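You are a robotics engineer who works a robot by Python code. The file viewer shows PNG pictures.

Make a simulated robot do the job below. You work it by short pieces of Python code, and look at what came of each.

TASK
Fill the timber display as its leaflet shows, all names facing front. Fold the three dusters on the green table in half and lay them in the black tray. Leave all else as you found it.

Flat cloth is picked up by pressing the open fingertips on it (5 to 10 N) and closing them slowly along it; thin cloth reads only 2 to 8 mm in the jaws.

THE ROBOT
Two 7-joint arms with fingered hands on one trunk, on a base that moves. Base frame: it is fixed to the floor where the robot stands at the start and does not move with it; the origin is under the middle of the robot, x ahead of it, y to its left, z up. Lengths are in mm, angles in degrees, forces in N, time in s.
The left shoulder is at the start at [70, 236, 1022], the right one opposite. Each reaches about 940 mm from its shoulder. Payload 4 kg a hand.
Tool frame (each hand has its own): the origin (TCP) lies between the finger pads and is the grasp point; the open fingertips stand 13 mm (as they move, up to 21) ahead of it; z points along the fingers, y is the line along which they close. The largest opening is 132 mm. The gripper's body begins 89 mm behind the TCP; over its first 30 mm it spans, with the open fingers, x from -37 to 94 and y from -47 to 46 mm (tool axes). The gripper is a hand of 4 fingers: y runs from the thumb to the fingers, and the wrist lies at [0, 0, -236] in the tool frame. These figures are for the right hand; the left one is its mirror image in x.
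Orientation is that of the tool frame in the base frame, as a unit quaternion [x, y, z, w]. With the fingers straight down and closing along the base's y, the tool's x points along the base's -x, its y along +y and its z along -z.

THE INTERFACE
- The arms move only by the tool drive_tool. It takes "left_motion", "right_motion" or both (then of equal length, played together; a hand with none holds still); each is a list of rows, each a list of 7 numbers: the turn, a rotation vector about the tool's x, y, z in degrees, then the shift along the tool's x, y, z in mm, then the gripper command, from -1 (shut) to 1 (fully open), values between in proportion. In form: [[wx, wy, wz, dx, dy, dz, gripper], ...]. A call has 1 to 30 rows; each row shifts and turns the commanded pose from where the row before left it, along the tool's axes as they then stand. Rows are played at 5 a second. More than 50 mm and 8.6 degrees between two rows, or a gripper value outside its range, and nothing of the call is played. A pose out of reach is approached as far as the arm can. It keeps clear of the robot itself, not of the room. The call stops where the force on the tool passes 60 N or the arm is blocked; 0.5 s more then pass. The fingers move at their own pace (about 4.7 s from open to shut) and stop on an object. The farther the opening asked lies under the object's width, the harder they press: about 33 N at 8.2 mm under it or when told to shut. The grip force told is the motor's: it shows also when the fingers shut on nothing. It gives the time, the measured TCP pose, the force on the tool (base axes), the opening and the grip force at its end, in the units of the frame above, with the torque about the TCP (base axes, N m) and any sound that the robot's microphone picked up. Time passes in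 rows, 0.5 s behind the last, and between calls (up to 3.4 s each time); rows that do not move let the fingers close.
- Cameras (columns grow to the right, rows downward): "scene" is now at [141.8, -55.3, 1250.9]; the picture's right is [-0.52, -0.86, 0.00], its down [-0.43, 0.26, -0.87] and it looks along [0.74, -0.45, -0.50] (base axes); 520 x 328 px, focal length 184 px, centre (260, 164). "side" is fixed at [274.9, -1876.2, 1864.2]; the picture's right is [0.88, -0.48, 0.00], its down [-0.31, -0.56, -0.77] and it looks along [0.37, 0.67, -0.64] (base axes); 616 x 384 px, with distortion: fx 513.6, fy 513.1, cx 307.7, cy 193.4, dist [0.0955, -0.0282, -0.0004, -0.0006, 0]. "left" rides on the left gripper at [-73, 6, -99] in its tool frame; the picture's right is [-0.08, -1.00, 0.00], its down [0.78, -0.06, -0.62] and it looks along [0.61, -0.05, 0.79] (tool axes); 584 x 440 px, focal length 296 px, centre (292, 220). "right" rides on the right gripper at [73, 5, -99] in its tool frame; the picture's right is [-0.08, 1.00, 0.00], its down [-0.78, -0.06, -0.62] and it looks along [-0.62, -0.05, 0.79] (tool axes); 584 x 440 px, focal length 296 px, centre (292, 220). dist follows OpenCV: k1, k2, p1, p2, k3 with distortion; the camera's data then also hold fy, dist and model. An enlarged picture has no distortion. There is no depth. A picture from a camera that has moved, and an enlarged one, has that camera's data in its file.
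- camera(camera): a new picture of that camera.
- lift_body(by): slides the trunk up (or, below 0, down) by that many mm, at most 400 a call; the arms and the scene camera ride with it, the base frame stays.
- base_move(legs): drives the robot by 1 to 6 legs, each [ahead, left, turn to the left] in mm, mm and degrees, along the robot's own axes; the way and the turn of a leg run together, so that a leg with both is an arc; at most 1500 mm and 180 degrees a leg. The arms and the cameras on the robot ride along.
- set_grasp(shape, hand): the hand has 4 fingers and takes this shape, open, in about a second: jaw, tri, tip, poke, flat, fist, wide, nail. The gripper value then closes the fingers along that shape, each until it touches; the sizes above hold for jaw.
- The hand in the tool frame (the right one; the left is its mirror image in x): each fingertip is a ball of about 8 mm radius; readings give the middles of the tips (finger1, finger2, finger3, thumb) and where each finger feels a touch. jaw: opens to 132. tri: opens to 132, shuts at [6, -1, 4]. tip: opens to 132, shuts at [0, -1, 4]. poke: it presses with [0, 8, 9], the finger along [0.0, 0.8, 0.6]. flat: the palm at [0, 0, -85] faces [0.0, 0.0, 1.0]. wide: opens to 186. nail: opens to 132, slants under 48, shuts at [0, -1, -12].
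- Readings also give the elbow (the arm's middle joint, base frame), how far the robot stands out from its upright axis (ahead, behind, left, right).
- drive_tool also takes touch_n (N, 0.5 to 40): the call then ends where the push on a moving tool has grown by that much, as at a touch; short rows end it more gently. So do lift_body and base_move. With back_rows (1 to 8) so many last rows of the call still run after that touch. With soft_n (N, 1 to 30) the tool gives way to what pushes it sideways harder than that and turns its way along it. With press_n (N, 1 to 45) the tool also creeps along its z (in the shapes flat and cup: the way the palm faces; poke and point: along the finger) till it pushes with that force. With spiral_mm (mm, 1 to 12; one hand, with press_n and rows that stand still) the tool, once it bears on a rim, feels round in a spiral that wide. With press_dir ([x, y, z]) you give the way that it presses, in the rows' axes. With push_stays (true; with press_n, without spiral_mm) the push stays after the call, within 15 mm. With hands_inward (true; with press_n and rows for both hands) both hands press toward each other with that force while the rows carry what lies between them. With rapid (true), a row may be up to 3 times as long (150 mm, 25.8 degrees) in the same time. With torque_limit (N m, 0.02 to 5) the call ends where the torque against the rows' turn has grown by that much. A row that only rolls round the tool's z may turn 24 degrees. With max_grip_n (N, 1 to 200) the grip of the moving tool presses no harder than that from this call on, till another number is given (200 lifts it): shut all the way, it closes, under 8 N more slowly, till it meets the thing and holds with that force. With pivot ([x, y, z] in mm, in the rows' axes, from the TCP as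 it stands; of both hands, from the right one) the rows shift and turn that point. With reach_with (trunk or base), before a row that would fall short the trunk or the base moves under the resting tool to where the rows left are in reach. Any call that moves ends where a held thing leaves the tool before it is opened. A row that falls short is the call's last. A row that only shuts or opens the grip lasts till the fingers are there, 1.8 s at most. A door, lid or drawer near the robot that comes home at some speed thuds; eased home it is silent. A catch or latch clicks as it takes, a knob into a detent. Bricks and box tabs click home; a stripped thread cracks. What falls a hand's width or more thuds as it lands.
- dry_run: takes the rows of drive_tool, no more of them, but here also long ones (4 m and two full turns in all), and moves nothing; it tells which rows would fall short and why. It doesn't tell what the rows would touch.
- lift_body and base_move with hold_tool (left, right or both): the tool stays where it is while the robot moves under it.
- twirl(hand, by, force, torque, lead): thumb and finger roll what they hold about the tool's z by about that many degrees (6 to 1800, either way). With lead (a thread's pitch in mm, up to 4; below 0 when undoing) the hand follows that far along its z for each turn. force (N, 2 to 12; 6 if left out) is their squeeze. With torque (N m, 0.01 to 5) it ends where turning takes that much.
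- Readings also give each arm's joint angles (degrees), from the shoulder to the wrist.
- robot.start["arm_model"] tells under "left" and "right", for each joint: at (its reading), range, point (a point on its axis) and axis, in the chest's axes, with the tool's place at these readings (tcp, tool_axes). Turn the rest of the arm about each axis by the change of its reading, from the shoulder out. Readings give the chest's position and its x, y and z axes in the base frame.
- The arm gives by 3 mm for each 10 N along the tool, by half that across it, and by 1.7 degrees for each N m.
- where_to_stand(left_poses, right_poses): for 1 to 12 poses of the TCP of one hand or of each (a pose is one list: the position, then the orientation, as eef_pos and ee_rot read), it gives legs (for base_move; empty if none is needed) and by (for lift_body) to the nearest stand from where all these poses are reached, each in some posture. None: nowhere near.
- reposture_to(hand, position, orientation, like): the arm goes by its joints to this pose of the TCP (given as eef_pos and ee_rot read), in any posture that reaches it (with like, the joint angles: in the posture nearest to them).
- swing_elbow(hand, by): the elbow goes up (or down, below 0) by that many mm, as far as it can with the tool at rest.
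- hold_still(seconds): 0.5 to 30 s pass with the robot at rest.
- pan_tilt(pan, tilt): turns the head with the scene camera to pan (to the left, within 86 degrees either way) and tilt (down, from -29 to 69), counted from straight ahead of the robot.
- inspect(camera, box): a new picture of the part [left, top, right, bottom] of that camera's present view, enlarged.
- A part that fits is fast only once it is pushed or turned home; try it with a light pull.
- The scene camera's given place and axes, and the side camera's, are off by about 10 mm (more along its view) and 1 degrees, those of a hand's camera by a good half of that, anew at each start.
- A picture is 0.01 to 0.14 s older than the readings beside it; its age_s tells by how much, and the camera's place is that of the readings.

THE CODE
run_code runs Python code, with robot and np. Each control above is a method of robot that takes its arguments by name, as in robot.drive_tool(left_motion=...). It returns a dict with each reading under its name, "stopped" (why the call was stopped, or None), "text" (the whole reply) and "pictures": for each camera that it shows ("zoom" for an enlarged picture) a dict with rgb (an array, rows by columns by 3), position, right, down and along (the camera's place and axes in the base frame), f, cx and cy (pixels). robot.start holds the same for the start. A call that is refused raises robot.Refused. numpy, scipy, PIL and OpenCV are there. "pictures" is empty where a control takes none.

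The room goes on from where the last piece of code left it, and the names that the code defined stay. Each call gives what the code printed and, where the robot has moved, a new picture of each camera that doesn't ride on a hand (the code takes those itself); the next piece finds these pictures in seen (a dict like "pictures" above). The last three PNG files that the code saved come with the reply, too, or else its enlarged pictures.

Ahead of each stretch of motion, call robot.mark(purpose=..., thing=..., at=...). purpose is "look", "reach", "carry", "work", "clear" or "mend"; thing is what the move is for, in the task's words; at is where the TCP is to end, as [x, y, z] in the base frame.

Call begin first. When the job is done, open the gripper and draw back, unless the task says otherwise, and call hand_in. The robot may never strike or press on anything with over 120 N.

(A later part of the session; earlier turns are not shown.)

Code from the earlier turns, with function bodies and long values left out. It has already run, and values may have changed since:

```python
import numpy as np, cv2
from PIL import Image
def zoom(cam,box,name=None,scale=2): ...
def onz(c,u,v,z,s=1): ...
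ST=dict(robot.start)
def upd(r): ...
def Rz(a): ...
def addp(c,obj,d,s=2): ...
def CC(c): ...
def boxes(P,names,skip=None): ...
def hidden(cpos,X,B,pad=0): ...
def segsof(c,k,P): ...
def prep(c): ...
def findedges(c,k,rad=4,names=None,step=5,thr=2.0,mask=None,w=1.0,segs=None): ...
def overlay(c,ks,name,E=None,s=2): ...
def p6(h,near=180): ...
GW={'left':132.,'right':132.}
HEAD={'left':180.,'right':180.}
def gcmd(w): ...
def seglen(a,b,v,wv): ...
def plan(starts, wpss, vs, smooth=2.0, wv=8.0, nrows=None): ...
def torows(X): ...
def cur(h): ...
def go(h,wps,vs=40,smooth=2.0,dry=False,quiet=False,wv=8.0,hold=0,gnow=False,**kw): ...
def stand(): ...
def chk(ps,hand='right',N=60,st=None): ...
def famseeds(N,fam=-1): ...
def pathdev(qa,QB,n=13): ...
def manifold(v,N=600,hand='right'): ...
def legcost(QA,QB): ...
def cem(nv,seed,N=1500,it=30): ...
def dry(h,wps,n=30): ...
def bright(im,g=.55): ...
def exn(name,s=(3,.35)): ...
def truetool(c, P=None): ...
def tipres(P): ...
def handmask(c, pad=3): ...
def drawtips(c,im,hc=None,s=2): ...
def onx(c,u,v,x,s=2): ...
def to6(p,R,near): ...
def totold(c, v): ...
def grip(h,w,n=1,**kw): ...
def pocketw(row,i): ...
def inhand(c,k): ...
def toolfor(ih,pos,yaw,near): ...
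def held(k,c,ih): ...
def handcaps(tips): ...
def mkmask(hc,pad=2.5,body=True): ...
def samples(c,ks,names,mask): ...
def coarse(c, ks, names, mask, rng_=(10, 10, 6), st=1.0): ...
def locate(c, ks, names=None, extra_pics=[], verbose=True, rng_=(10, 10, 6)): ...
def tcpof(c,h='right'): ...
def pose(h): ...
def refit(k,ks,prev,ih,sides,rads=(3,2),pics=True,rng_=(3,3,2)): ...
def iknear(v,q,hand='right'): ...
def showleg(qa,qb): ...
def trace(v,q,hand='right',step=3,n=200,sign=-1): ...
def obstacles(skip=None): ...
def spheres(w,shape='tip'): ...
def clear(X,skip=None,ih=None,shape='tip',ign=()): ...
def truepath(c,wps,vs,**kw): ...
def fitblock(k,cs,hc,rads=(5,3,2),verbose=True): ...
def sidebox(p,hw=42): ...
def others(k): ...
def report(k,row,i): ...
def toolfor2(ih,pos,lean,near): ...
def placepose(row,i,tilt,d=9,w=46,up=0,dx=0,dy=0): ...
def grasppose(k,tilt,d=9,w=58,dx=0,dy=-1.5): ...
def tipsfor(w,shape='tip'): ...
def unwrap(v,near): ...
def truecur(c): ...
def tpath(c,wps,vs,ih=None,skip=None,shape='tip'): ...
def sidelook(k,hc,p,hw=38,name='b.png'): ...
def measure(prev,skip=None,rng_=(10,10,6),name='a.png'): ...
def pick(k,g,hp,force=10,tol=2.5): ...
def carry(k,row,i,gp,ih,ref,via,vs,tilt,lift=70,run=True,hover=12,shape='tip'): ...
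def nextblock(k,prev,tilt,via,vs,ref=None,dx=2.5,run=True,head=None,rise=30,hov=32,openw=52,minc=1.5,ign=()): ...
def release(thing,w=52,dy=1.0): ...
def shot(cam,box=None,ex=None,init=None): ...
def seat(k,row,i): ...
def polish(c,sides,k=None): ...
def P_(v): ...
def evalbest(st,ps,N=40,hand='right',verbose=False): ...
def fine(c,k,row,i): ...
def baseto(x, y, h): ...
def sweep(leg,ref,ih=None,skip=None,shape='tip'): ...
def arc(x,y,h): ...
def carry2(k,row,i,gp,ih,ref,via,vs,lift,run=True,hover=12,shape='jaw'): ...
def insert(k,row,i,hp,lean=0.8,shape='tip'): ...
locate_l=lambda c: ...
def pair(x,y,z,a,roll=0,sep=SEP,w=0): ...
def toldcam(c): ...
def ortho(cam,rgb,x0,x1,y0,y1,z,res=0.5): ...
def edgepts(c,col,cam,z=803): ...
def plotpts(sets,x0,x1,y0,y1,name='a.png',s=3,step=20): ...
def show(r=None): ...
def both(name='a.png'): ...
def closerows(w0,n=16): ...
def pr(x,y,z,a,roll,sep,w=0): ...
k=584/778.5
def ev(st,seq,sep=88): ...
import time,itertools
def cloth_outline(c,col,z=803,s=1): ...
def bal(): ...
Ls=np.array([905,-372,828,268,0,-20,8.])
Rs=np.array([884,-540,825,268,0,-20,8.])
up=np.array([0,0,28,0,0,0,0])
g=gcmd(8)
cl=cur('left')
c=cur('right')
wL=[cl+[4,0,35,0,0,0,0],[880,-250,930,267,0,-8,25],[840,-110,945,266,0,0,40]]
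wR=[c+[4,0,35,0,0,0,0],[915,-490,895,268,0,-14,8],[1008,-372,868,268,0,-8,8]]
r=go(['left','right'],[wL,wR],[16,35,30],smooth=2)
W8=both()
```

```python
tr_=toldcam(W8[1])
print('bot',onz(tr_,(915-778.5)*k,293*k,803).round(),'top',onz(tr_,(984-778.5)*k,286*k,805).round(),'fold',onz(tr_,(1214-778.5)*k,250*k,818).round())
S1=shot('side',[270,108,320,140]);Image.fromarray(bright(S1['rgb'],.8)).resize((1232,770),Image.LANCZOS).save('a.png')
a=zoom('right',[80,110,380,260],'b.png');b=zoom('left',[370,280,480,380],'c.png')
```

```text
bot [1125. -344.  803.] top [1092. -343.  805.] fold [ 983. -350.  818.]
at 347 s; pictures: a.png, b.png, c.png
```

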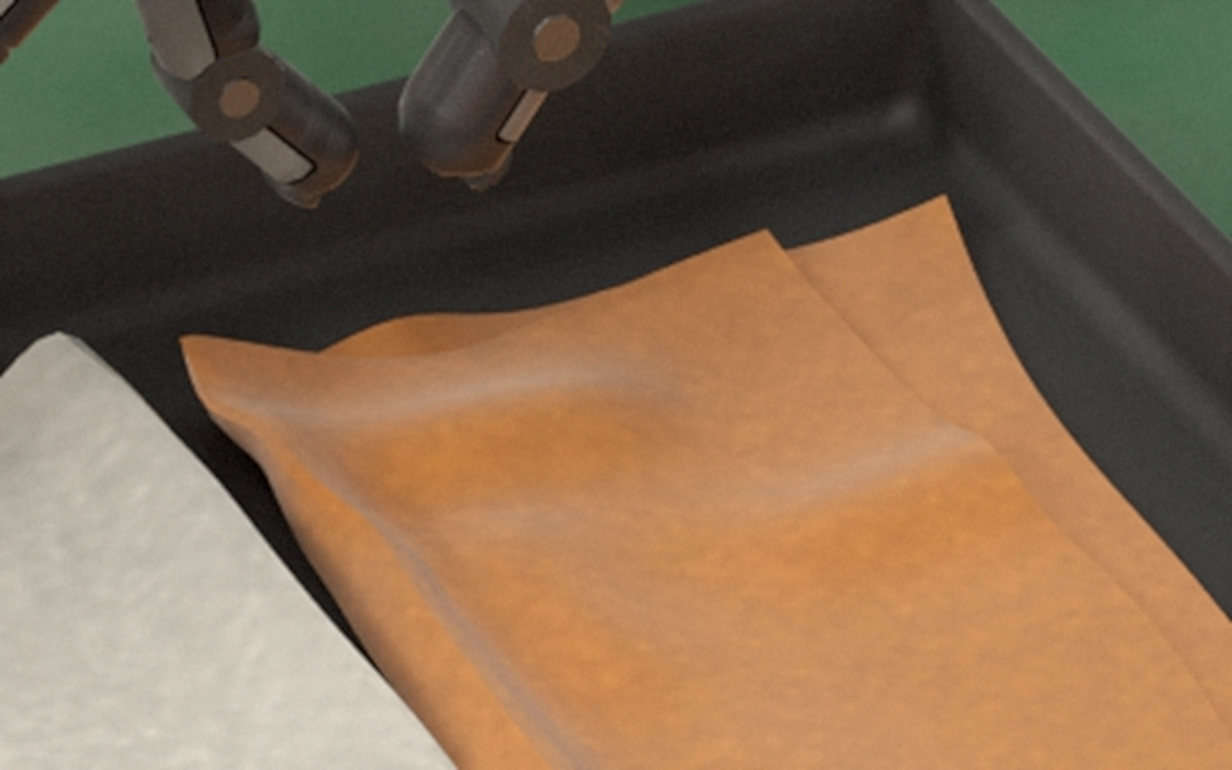

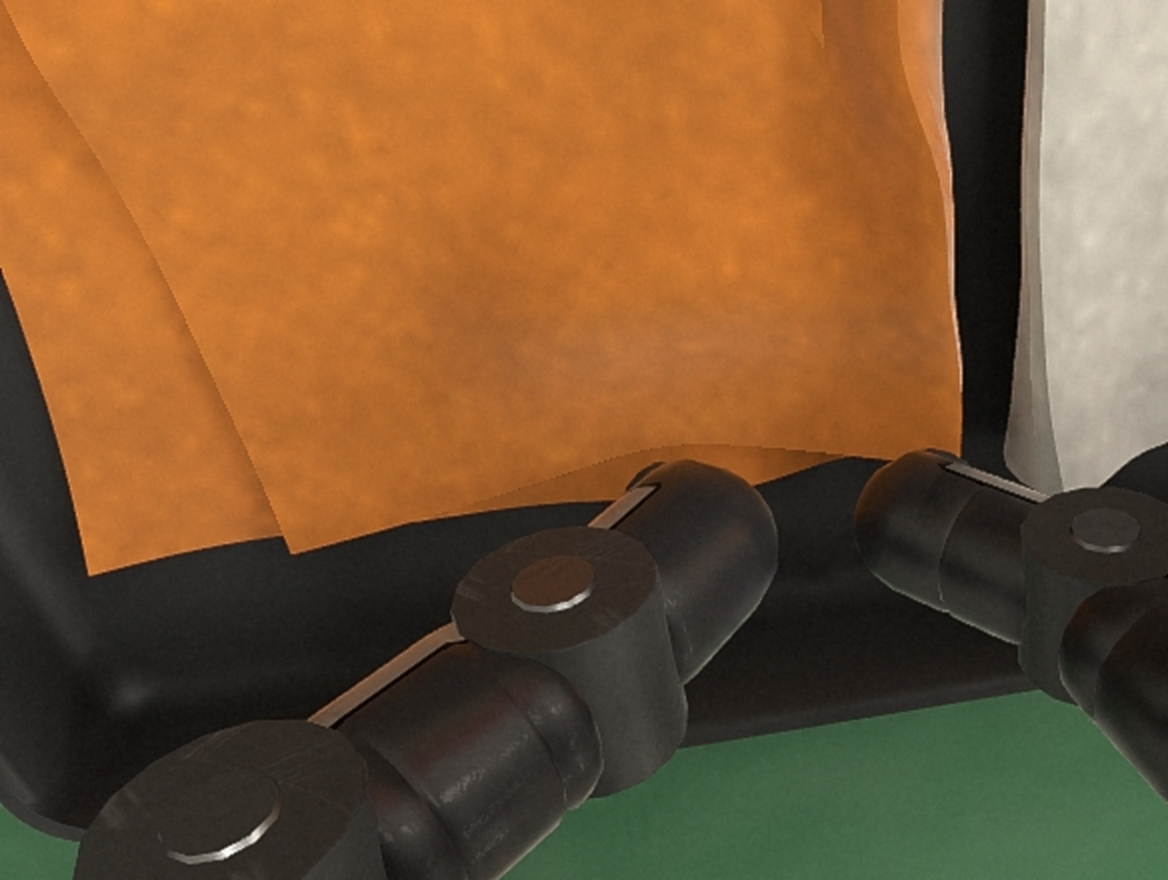

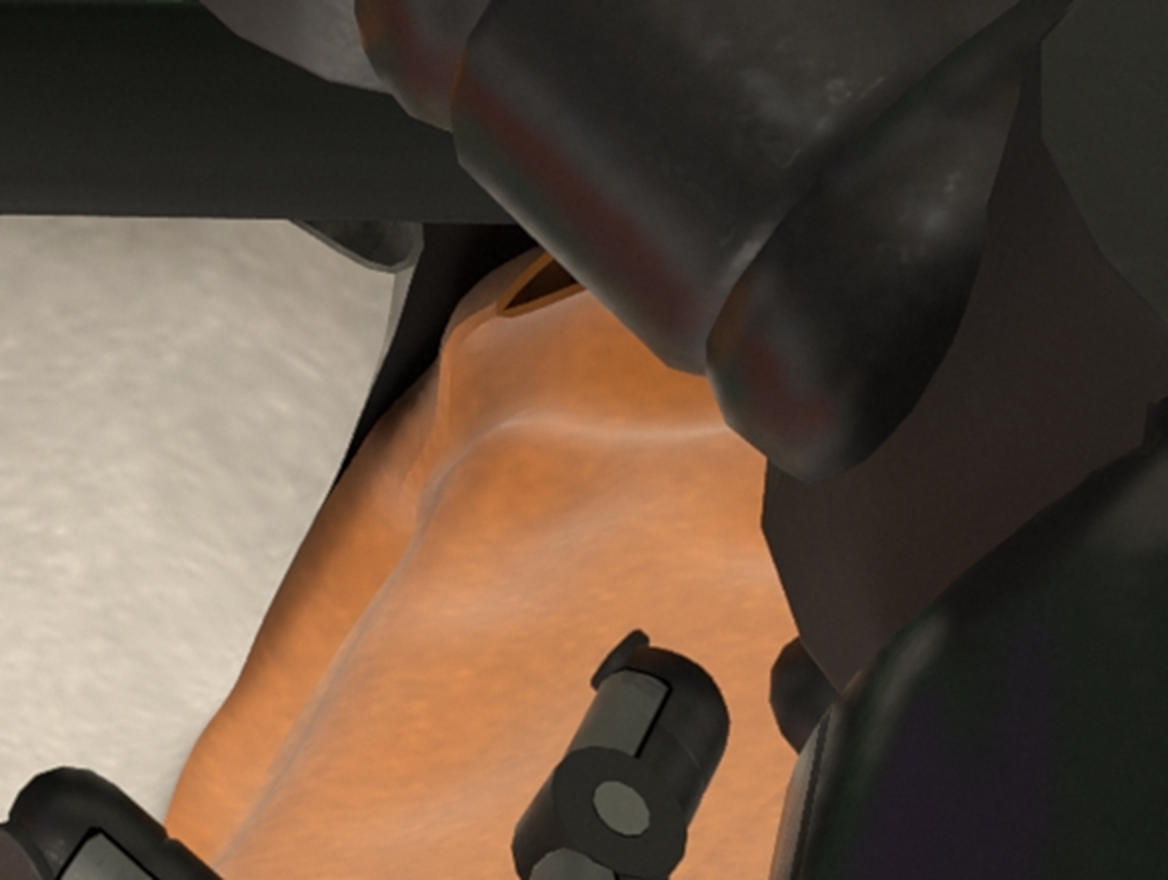

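```python
purple=[(657,-161,865,-6,0),(657,-161,814,-6,0),(690,-170,900,-6,0),(745,-200,985,-5,0)]
trayQ=[(900,-463,985,-2,0),(925,-463,932,-2,-1),(1020,-463,855,-2,-5),(1040,-463,858,-2,0)]
res=[]
for bx,by,bh in itertools.product((400,425,450),(-260,-290,-320,-350),(-10,-6,-3,0)):
    m1=ev((bx+8,by,bh,1450),purple,95).min()
    res.append(((bx,by,bh),float(m1),float(ev((bx+8,by,bh,1450),trayQ,95).min()),float(ev((bx+8,by,bh,1350),trayQ,95).min())))
[print(r_) for r_ in sorted(res,key=lambda r:-min(r[1],r[2]))[:5]];print()
[print(r_) for r_ in sorted(res,key=lambda r:-min(r[1],r[3]))[:6]];print()
[print(r_) for r_ in sorted(res,key=lambda r:-r[1])[:4]]
for hnd,k_ in (('left',0),('right',1)):
    ps={str(i):P_(pair(x,y,z,a,r,95)[k_]) for i,(x,y,z,a,r) in enumerate(purple+trayQ)}
    print(hnd);evalbest((440,-330,-4,1450),ps,hand=hnd,verbose=True)
print(robot.start['arm_model']['left'] if False else [j['range'] for j in robot.start['arm_model']['left']['joints']] if 'joints' in robot.start['arm_model']['left'] else robot.start['arm_model']['left'].keys())
```

```text
((425, -350, -6), 10.0, 8.0, 19.0)
((450, -350, -3), 8.0, 9.0, 20.0)
((450, -320, -6), 7.0, 9.0, 19.0)
((450, -350, -6), 7.0, 17.0, 21.0)
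((450, -290, -10), 5.0, 11.0, 21.0)

((400, -290, -10), 12.0, -1.0, 12.0)
((400, -320, -10), 11.0, -1.0, 18.0)
((425, -350, -3), 11.0, -1.0, 16.0)
((400, -320, -6), 13.0, -1.0, 10.0)
((400, -350, -6), 10.0, -1.0, 16.0)
((425, -320, -6), 10.0, -1.0, 16.0)

((400, -260, 0), 19.0, -1.0, -1.0)
((400, -290, 0), 18.0, -1.0, -1.0)
((400, -260, -3), 17.0, -1.0, -1.0)
((400, -320, 0), 17.0, -1.0, -1.0)
left
0 [ 28.  67. -86. 124. -49. -47. -54.] 20
1 [ 28.  62. -93. 115. -38. -45. -61.] 29
2 [ 44.  65. -95. 127. -59. -42. -41.] 17
3 [  72.   58. -106.  134.  -73.  -28.  -18.] 10
4 [  92.    4. -121.   91.  -59.    1.   -1.] 25
5 [  83.    2. -120.   77.  -59.    1.  -11.] 25
6 [  67.  -19. -147.   18.  -49.   38.  -27.] -1
7 [  58.  -14.  -44.    6.  -48.  -49. -102.] 4
right
0 [  58.  -11. -118.   95.  -71.  -33.   20.] 12
1 [  50.   -8. -117.   86.  -66.  -38.    7.] 15
2 [  67.  -10. -118.  100.  -70.  -26.   22.] 13
3 [  86.   -5. -117.  111.  -66.  -12.   25.] 18
4 [  90.   36. -120.  104.  -61.   -6.  -26.] 23
5 [  84.   31. -121.   91.  -57.   -5.  -32.] 26
6 [  71.    9. -121.   40.  -58.   15.  -54.] 26
7 [  71.   12. -117.   43.  -55.    8.  -54.] 29
dict_keys(['at', 'range', 'point', 'axis', 'slides', 'tcp', 'tool_axes'])
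at 347 s; pictures: none, as the robot has not moved
```

```python
L1,R1=pr(657,-161,868,-6,-0.4,95,40)
robot.mark(purpose="reach",thing="purple duster",at=[float(R1[0]),float(R1[1]),813.])
r=upd(robot.lift_body(by=115))
leg=arc(425,-320,-6);r=upd(robot.base_move(legs=[leg]));HEAD['left']-=3;HEAD['right']-=3
print(ST['robot x, y, heading'],stand());show(r)
cl=cur('left');c=cur('right')
wL=[(cl+L1)/2+[0,10,-10,0,0,0,0],L1];wR=[(c+R1)/2+[0,0,15,0,0,0,0],R1]
X=go(['left','right'],[wL,wR],[36,30],dry=True)
```

```text
[423.4, -321.0, -6.1] (np.float64(429.3), np.float64(-325.7), np.float64(-5.917539113358647), np.float64(1447.6))
left t 350.6 [ 820.  -172.5 1060.1  262.9    0.1   -0.    40. ] F [-0.2, -0.1, 0.3] M [0.0, -0.04, -0.01] w 39.4 gf 0.0 tips [[-23.2, 100.6, -11.8], [-0.6, 27.4, 4.6], [23.0, 102.0, -11.4], [0.2, -29.7, 4.1]] q [  99.   43. -117.  130.  -70.   -8.   -7.]
right t 350.6 [ 974.6 -443.6  983.   265.     0.1   -7.9    8. ] F [-0.5, -0.1, -0.2] M [0.01, -0.1, 0.0] w 9.6 gf 0.1 tips [[22.8, 103.1, -13.5], [0.2, 11.8, 5.6], [-23.6, 103.1, -12.4], [0.0, -14.5, 3.2]] q [  88.    6. -119.   66.  -66.   16.  -30.]
stopped None []
15 rows; every row is in reach
left fingertips at the last pose, as now bent (base frame): [[574.0, -30.0, 878.0], [644.0, -60.0, 862.0], [568.0, -75.0, 879.0], [701.0, -66.0, 862.0]]
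right fingertips at the last pose, as now bent (base frame): [[537.0, -261.0, 878.0], [630.0, -248.0, 859.0], [542.0, -216.0, 877.0], [656.0, -251.0, 861.0]]
at 351 s; pictures: scene, side
```

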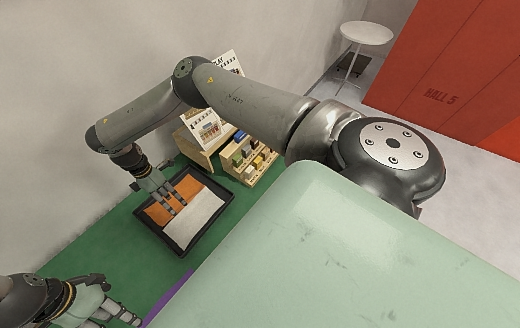

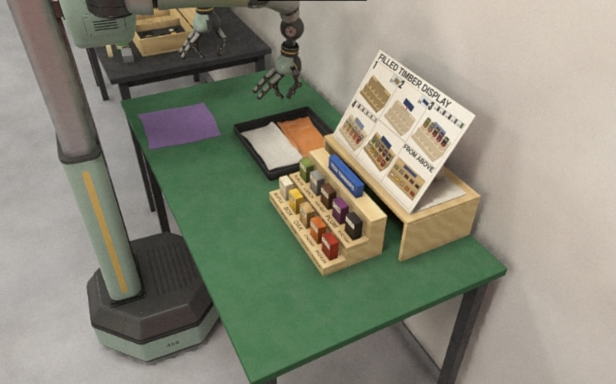

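```python
r=go(['left','right'],[wL,wR],[36,30],hold=1)
show(r);P0=both()
PL=edgepts(P0[0],'purple',toldcam(P0[0]),803);PR=edgepts(P0[1],'purple',toldcam(P0[1]),802)
plotpts([(PL,(0,0,255),1),(PR,(255,0,0),1),(P0[0]['tcp'][0],(0,0,255),5),(P0[1]['tcp'][0],(255,0,0),5)],500,820,-320,0,name='b.png')
for c_,P in((P0[0],PL),(P0[1],PR)):
    q=(P-c_['tcp'][0])@Rz(-6);m=np.abs(q[:,1])<6
    print('near',q[m&(q[:,0]<0),0].mean().round(1),'far',q[m&(q[:,0]>0),0].mean().round(1),'side',[q[(np.abs(q[:,0])<8)&(s*q[:,1]>0),1].mean().round(1) for s in(1,-1)])
```

```text
left t 355.0 rows 16 stop: None | at [671.7 -64.3 866.9 264.1  -0.3  -0.4] err [ 1.8  2.3 -1.1  0.1 -0.3 -0. ] F [0.3, 0.0, 0.2] w 39.4 gf 0.1 q [  60.   63. -124.  125.  -40.  -42.  -44.]
right t 355.0 rows 16 stop: None | at [ 642.1 -249.3  864.1  264.    -0.1   -0.8] err [ 1.   2.2 -1.4 -0.  -0.1 -0.4] F [-0.8, 0.3, 0.1] w 38.3 gf 0.0 q [  61.  -12. -120.   95.  -69.  -30.   19.]
left t 355.0 [671.7 -64.3 866.9 264.1  -0.3  -0.4  40. ] F [0.3, 0.0, 0.2] M [0.0, 0.04, 0.0] w 39.4 gf 0.1 tips [[-23.2, 100.6, -11.8], [-0.6, 27.4, 4.6], [23.0, 102.0, -11.4], [0.2, -29.7, 4.1]] q [  60.   63. -124.  125.  -40.  -42.  -44.]
right t 355.0 [ 642.1 -249.3  864.1  264.    -0.1   -0.8   40. ] F [-0.8, 0.3, 0.1] M [-0.04, -0.14, 0.01] w 38.3 gf 0.0 tips [[22.8, 103.1, -13.5], [0.3, 27.0, 5.0], [-23.6, 103.1, -12.4], [-0.1, -29.3, 3.3]] q [  61.  -12. -120.   95.  -69.  -30.   19.]
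stopped None []
near -126.3 far 134.9 side [np.float64(29.6), np.float64(-235.9)]
code160:7: RuntimeWarning: Mean of empty slice.
  print('near',q[m&(q[:,0]<0),0].mean().round(1),'far',q[m&(q[:,0]>0),0].mean().round(1),'side',[q[(np.abs(q[:,0])<8)&(s*q[:,1]>0),1].mean().round(1) for s in(1,-1)])
numpy/_core/_methods.py:144: RuntimeWarning: invalid value encountered in scalar divide
  ret = ret.dtype.type(ret / rcount)
near -119.7 far 137.5 side [np.float64(nan), np.float64(-45.8)]
at 355 s; pictures: scene, side, a.png, b.png
```

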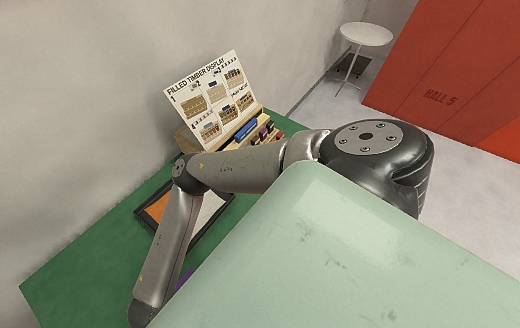

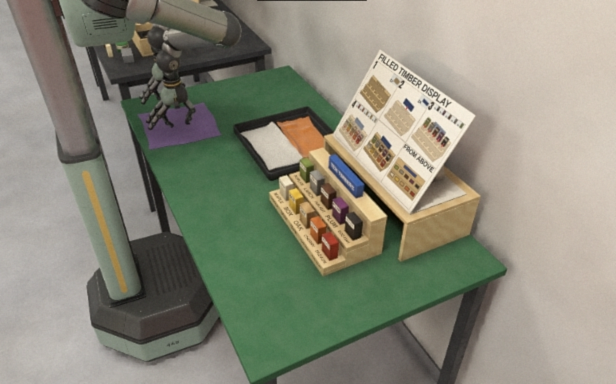

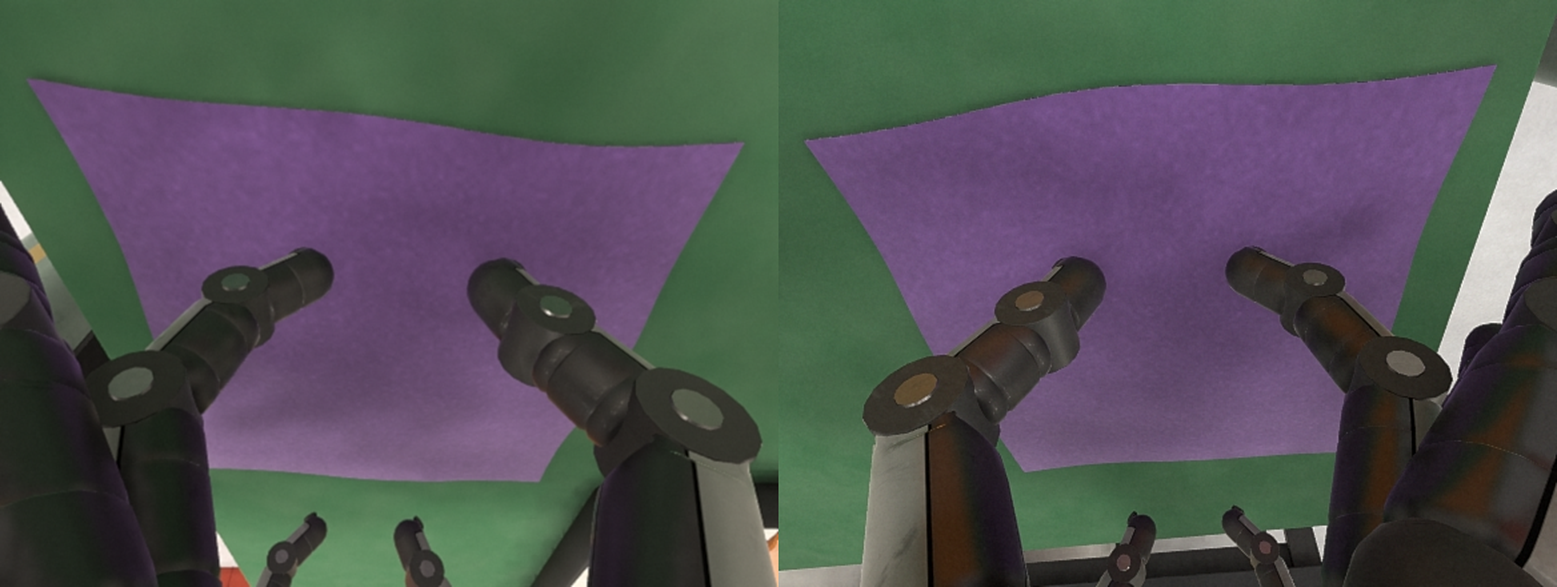

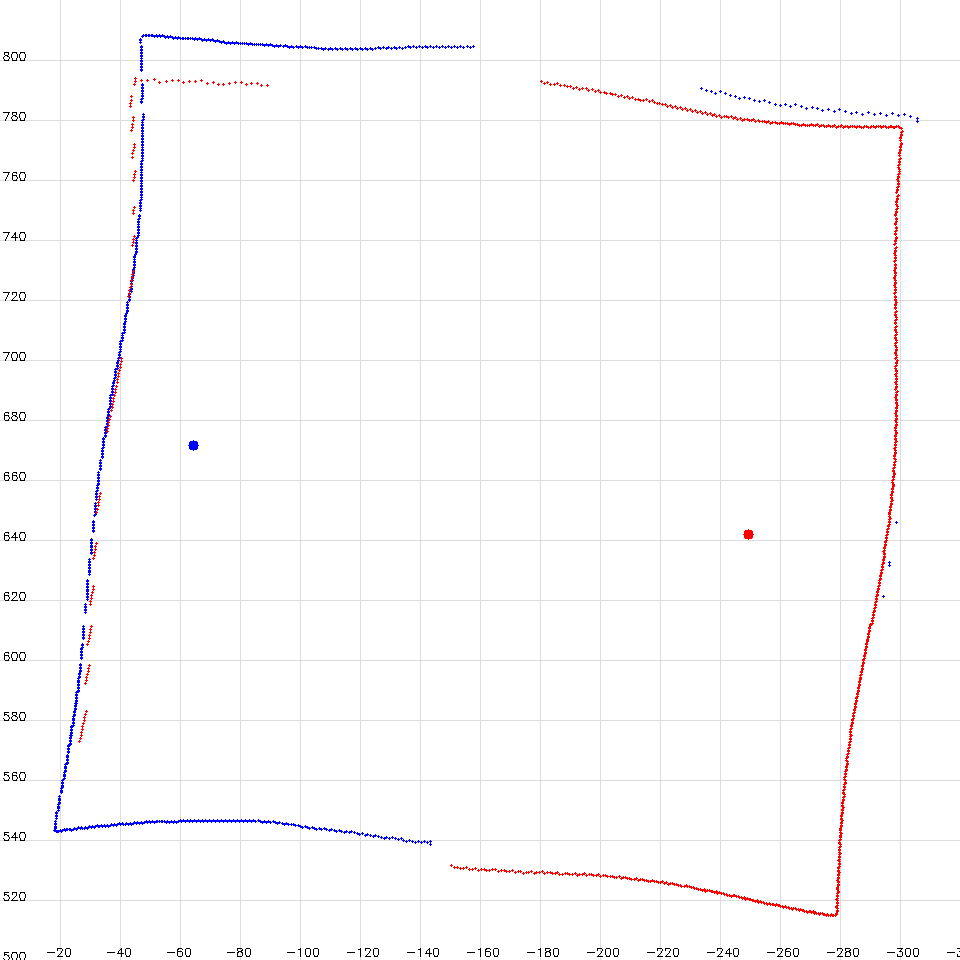

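```python
Lg=np.array([665.5,-65.7,819,264,0,-0.8,40.]);Rg=np.array([644,-259.6,819.5,264,0,-0.4,40.])
go(['left','right'],[[Lg+[0,0,10,0,0,0,0],Lg],[Rg+[0,0,10,0,0,0,0],Rg]],[22,10],smooth=1,quiet=True)
show();M0={h:np.array(ST[h+'_moment']) for h in('left','right')}
robot.mark(purpose="work",thing="purple duster",at=[644,-260,815])
g=gcmd(40)
r=upd(robot.drive_tool(left_motion=[[0,0,0,0,0,0,g]]*6,right_motion=[[0,0,0,0,0,0,g]]*6,press_n=9,max_grip_n=7))
show(r);bal()
```

```text
left t 356.1 [665.6 -65.1 818.9 264.1   0.   -0.8  40. ] F [0.2, 0.1, 0.1] M [-0.02, 0.03, 0.01] w 39.4 gf 0.1 tips [[-23.2, 100.6, -11.8], [-0.6, 27.4, 4.6], [23.0, 102.0, -11.4], [0.2, -29.7, 4.1]] q [  55.   58. -125.  117.  -32.  -42.  -48.]
right t 356.1 [ 645.1 -259.5  819.7  263.9   -0.1   -0.3   40. ] F [-0.2, 0.0, 0.1] M [0.02, -0.05, 0.0] w 38.3 gf 0.0 tips [[22.8, 103.1, -13.5], [0.3, 27.0, 5.0], [-23.6, 103.1, -12.4], [-0.1, -29.3, 3.3]] q [  55.  -10. -122.   89.  -64.  -33.   10.]
left t 357.8 [666.  -65.3 815.9 264.1   0.   -0.7  40. ] F [0.0, 1.1, 7.9] M [-0.03, -0.09, 0.0] w 40.0 gf 0.0 tips [[-23.2, 100.6, -11.8], [-0.6, 27.4, 4.6], [23.0, 102.0, -11.4], [-0.1, -30.7, 3.0]] q [  54.   58. -125.  116.  -32.  -41.  -48.]
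right t 357.8 [ 643.8 -259.9  816.1  264.1   -0.1   -0.4   40. ] F [-0.1, -1.1, 7.3] M [-0.04, 0.08, 0.04] w 38.6 gf 0.0 tips [[22.8, 103.1, -13.5], [0.3, 27.0, 5.0], [-23.6, 103.1, -12.4], [-0.7, -29.6, 4.6]] q [  55.  -10. -122.   88.  -64.  -33.   10.]
stopped None []
left z 815.9 Fz 7.9 centre toward thumb (mm) 15.2
right z 815.8 Fz 7.3 centre toward thumb (mm) -17.6
at 358 s; pictures: scene, side
```

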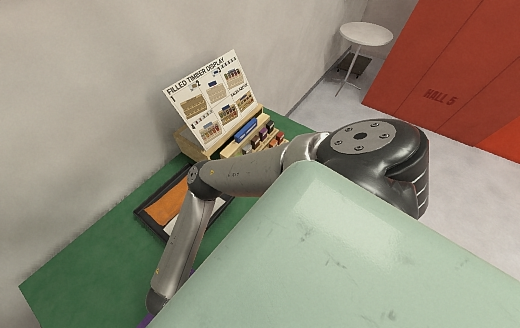

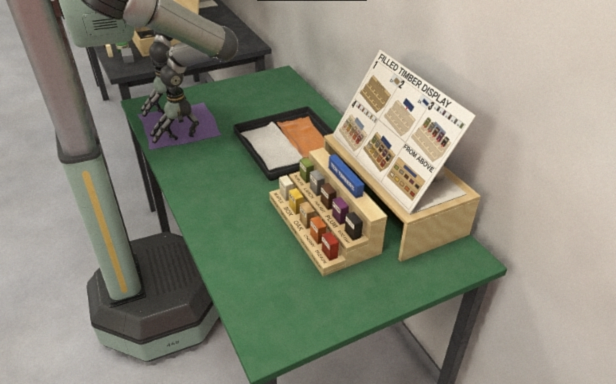

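```python
r=upd(robot.drive_tool(left_motion=[[0.4,0,0,0,0,0,g]]+[[0,0,0,0,0,0,g]]*3,right_motion=[[-1.9,0,0,0,0,0,g]]+[[0,0,0,0,0,0,g]]*3,press_n=9))
show(r);bal()
```

```text
left t 358.8 [665.7 -65.3 815.9 264.1   0.1  -0.7  40. ] F [0.4, 2.3, 9.0] M [0.0, -0.05, 0.01] w 39.4 gf 0.1 tips [[-23.2, 100.6, -11.8], [-0.6, 27.4, 4.6], [23.0, 102.0, -11.4], [0.1, -30.6, 3.9]] q [  54.   58. -125.  116.  -32.  -42.  -48.]
right t 358.8 [ 645.6 -260.2  816.1  264.1   -0.2   -1.6   40. ] F [0.2, -1.9, 8.6] M [-0.01, -0.25, -0.03] w 38.9 gf 0.0 tips [[22.8, 103.1, -13.5], [-0.1, 27.7, 5.8], [-23.6, 103.1, -12.4], [-0.3, -27.7, 3.2]] q [  55.   -9. -122.   87.  -63.  -32.    9.]
stopped None []
left z 816.0 Fz 9.0 centre toward thumb (mm) 8.4
right z 816.0 Fz 8.6 centre toward thumb (mm) 23.0
at 359 s; pictures: scene, side
```

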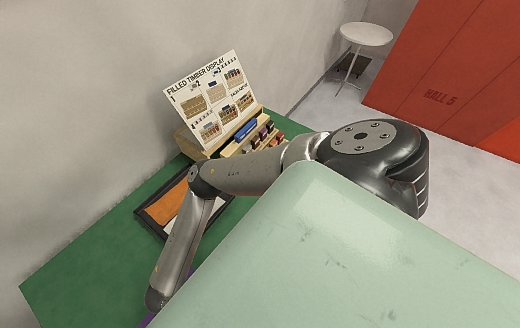

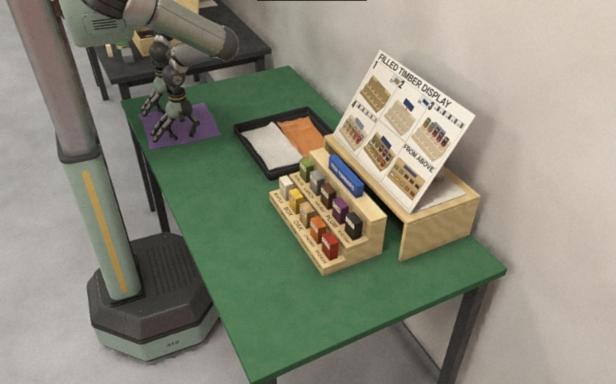

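```python
r=upd(robot.drive_tool(left_motion=[[0,0,0,0,0,0,g]]*3,right_motion=[[0.7,0,0,0,0,0,g]]+[[0,0,0,0,0,0,g]]*2,press_n=9))
bal()
def cen(h):
    F=np.array(ST[h+'_ft_force']);M=np.array(ST[h+'_moment'])-M0[h];return -(M[1]+0.012*F[0])/max(F[2],.5)*1000
if all(0<cen(h)<18 for h in('left','right')):
    r=upd(robot.drive_tool(left_motion=[[0,0,0,0,0,0,-1]]*2,right_motion=[[0,0,0,0,0,0,-1]]*2,press_n=9,max_grip_n=7));GW['left']=GW['right']=0
show(r);P1=both();z=zoom('side',[125,85,245,160],'b.png')
```

```text
left z 815.9 Fz 9.8 centre toward thumb (mm) 8.3
right z 815.9 Fz 7.8 centre toward thumb (mm) 32.8
left t 359.9 [665.5 -65.3 815.8 264.    0.1  -0.3  40. ] F [0.7, 3.0, 9.8] M [0.0, -0.06, 0.07] w 39.4 gf 0.0 tips [[-23.2, 100.6, -11.8], [-0.6, 27.4, 4.6], [23.0, 102.0, -11.4], [0.1, -30.6, 3.9]] q [  54.   58. -125.  116.  -31.  -42.  -49.]
right t 359.9 [ 645.  -259.9  816.2  264.1   -0.3   -1.    40. ] F [-1.3, -1.6, 7.8] M [-0.05, -0.29, -0.04] w 40.6 gf 0.0 tips [[22.8, 103.1, -13.5], [0.3, 29.2, 4.8], [-23.6, 103.1, -12.4], [-0.1, -28.7, 4.2]] q [  55.  -10. -122.   88.  -64.  -32.    9.]
stopped None []
at 360 s; pictures: scene, side, a.png, b.png
```

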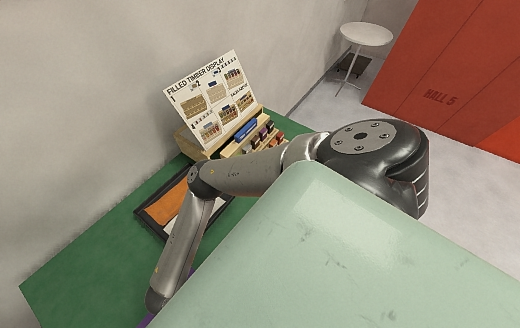

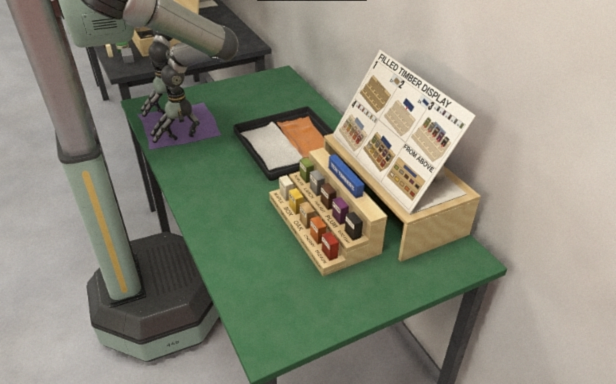

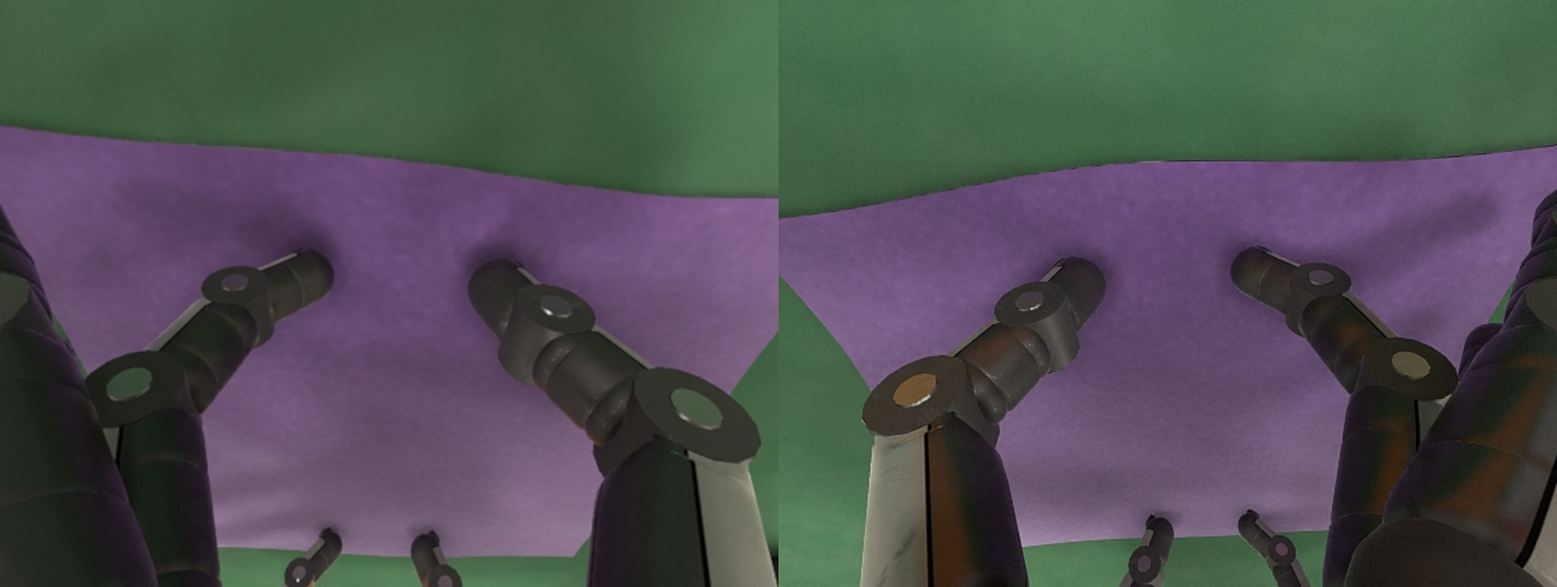

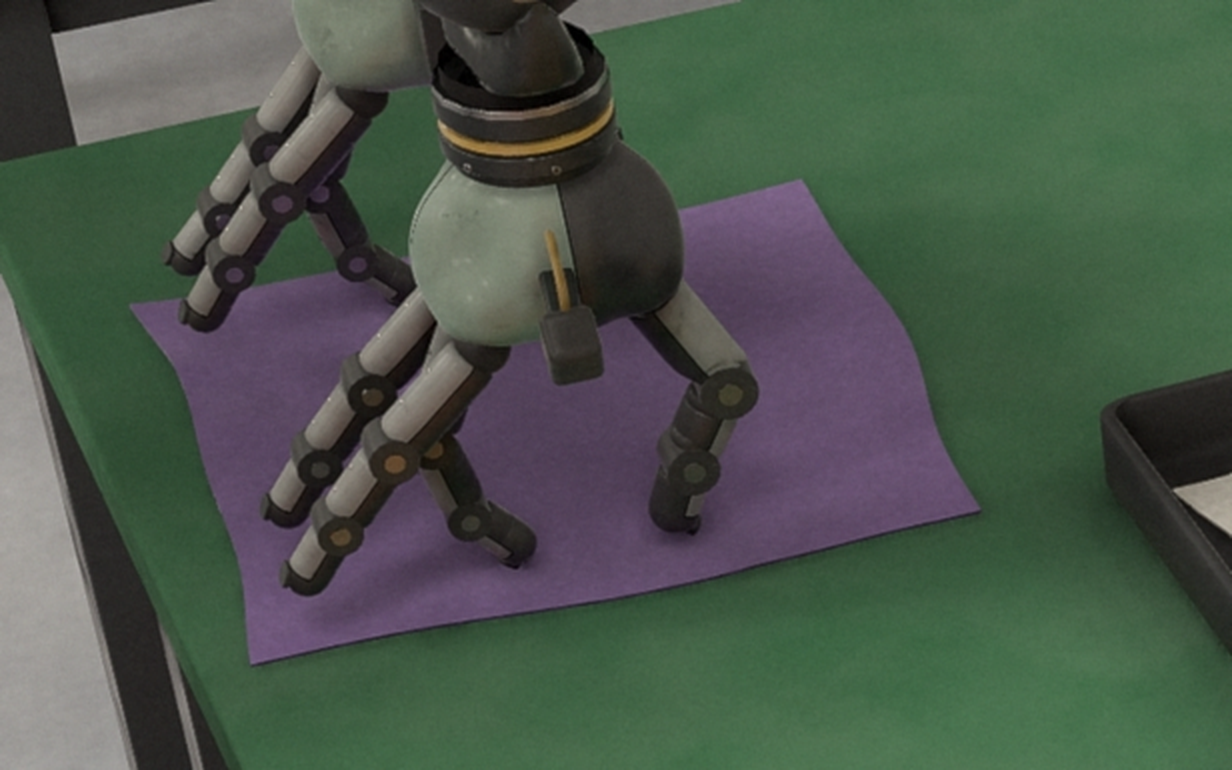

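```python
r=upd(robot.drive_tool(right_motion=[[1.1,0,0,0,0,0.3,g]]+[[0,0,0,0,0,0,g]]*2,press_n=9))
bal()
if all(-3<cen(h)<18 for h in('left','right')):
    r=upd(robot.drive_tool(left_motion=[[0,0,0,0,0,0,-1]]*2,right_motion=[[0,0,0,0,0,0,-1]]*2,press_n=9,max_grip_n=7));GW['left']=GW['right']=0
show(r);P1=both();z=zoom('side',[125,85,245,160],'b.png')
```

```text
left z 815.8 Fz 9.4 centre toward thumb (mm) 0.3
right z 816.0 Fz 8.2 centre toward thumb (mm) -2.1
left t 362.6 [667.  -66.2 816.3 263.9  -0.1  -0.2   0. ] F [-0.9, 0.9, 2.5] M [-0.03, 0.09, -0.01] w 26.7 gf 0.1 tips [[-23.0, 102.0, -11.1], [0.1, 17.4, 5.4], [23.0, 102.0, -11.4], [0.2, -26.4, 3.2]] q [  54.   58. -125.  116.  -31.  -42.  -49.]
right t 362.6 [ 646.1 -259.9  814.9  264.2   -0.2    0.     0. ] F [-0.3, 0.2, -0.3] M [-0.03, -0.06, 0.0] w 19.7 gf 6.8 tips [[22.9, 86.5, -1.1], [0.5, 10.7, 2.5], [-23.5, 87.6, -1.2], [0.2, -14.0, 1.8]] q [  55.  -10. -122.   88.  -64.  -34.   10.]
stopped stopped in row 2 (left hand): the held thing left the tool; the commanded pose is now the measured one []
at 363 s; pictures: scene, side, a.png, b.png
```

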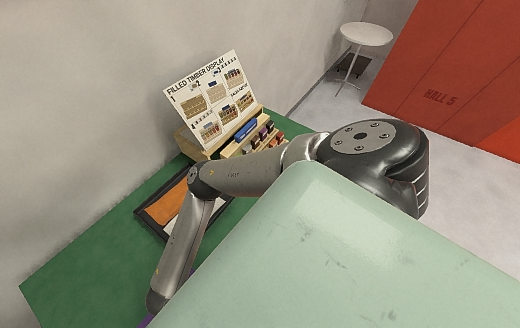

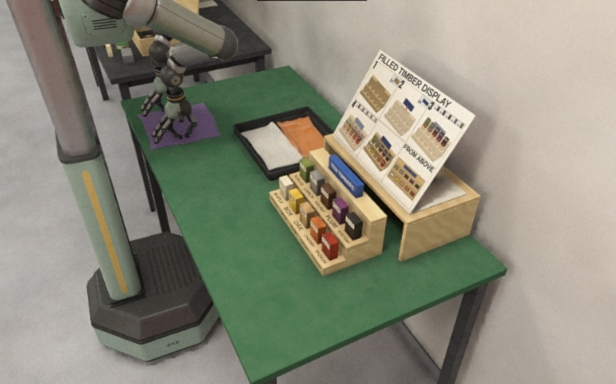

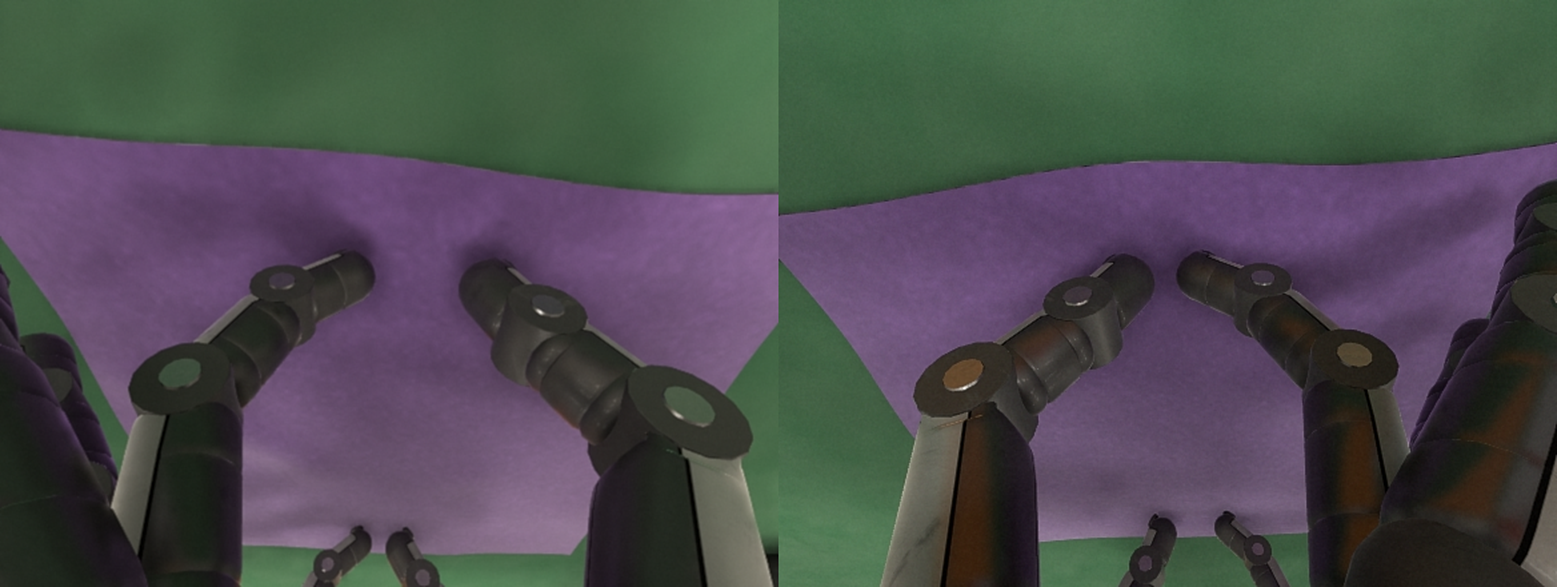

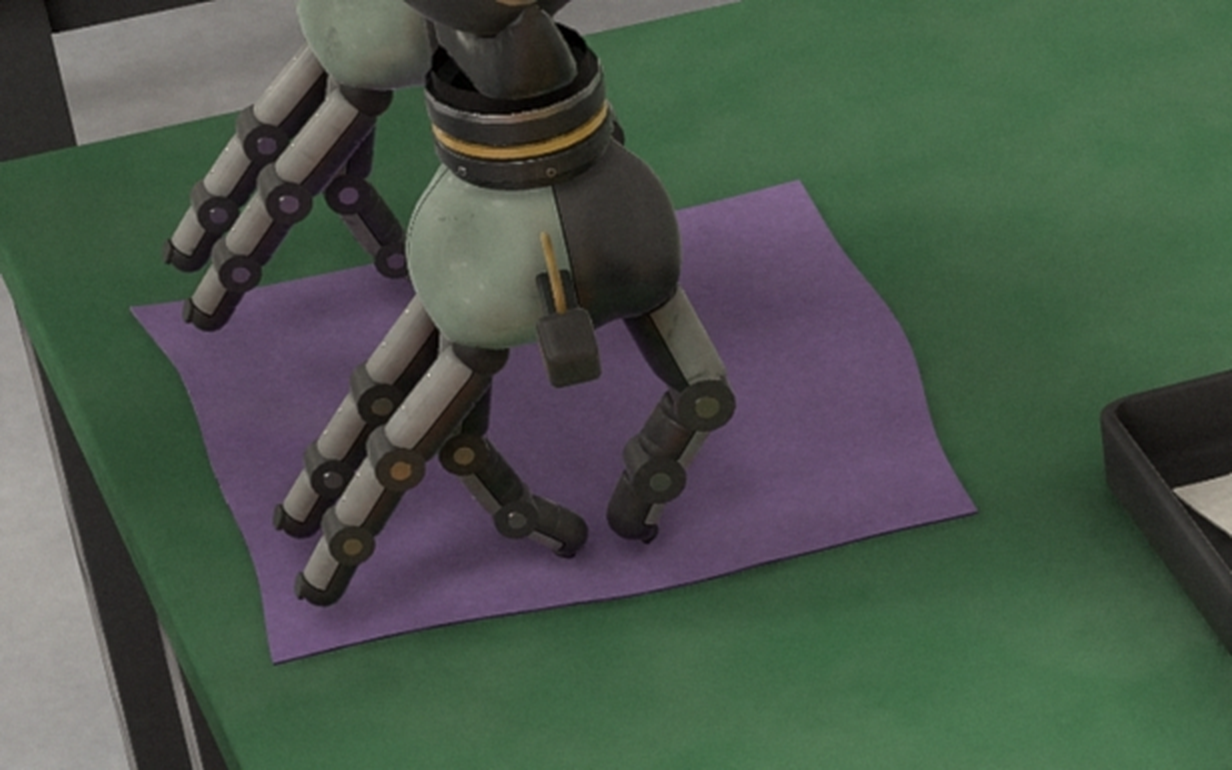

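```python
robot.mark(purpose="mend",thing="purple duster",at=[651,-260,815])
cl=cur('left');c=cur('right')
Lg=np.array([674,-68,832,264,0,-0.8,44.]);Rg=np.array([652,-259,832,264,0,-0.6,44.])
a=cl+[0,0,6,0,0,0,0];a[6]=26;b=c+[0,0,6,0,0,0,0];b[6]=20
GW['left']=26;GW['right']=20
r=go(['left','right'],[[a,Lg],[b,Rg]],[6,3],smooth=1,hold=2,quiet=True)
show(r);P2=both();z=zoom('side',[125,85,245,160],'b.png')
PL2=edgepts(P2[0],'purple',toldcam(P2[0]),803);PR2=edgepts(P2[1],'purple',toldcam(P2[1]),802)
plotpts([(PL,(170,170,255),1),(PR,(255,170,170),1),(PL2,(0,0,255),1),(PR2,(255,0,0),1),(P2[0]['tcp'][0],(0,0,255),5),(P2[1]['tcp'][0],(255,0,0),5)],500,820,-320,0,name='c.png')
```

```text
left t 365.1 [675.2 -67.2 830.6 264.    0.2  -0.5  44. ] F [0.2, 0.2, -0.1] M [-0.04, 0.03, 0.0] w 42.3 gf 0.0 tips [[-23.0, 102.0, -11.1], [0.4, 30.4, 4.9], [22.6, 102.5, -11.9], [0.5, -30.7, 4.5]] q [  56.   58. -123.  118.  -36.  -42.  -46.]
right t 365.1 [ 652.5 -258.6  830.8  264.1    0.1   -0.3   44. ] F [-0.6, 0.1, 0.0] M [-0.01, -0.11, 0.0] w 43.2 gf 0.1 tips [[22.5, 102.4, -11.8], [0.3, 30.5, 4.8], [-22.9, 101.2, -12.1], [-0.2, -31.8, 3.6]] q [  57.   -9. -120.   90.  -66.  -33.   11.]
stopped None []
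at 365 s; pictures: scene, side, a.png, b.png, c.png
```

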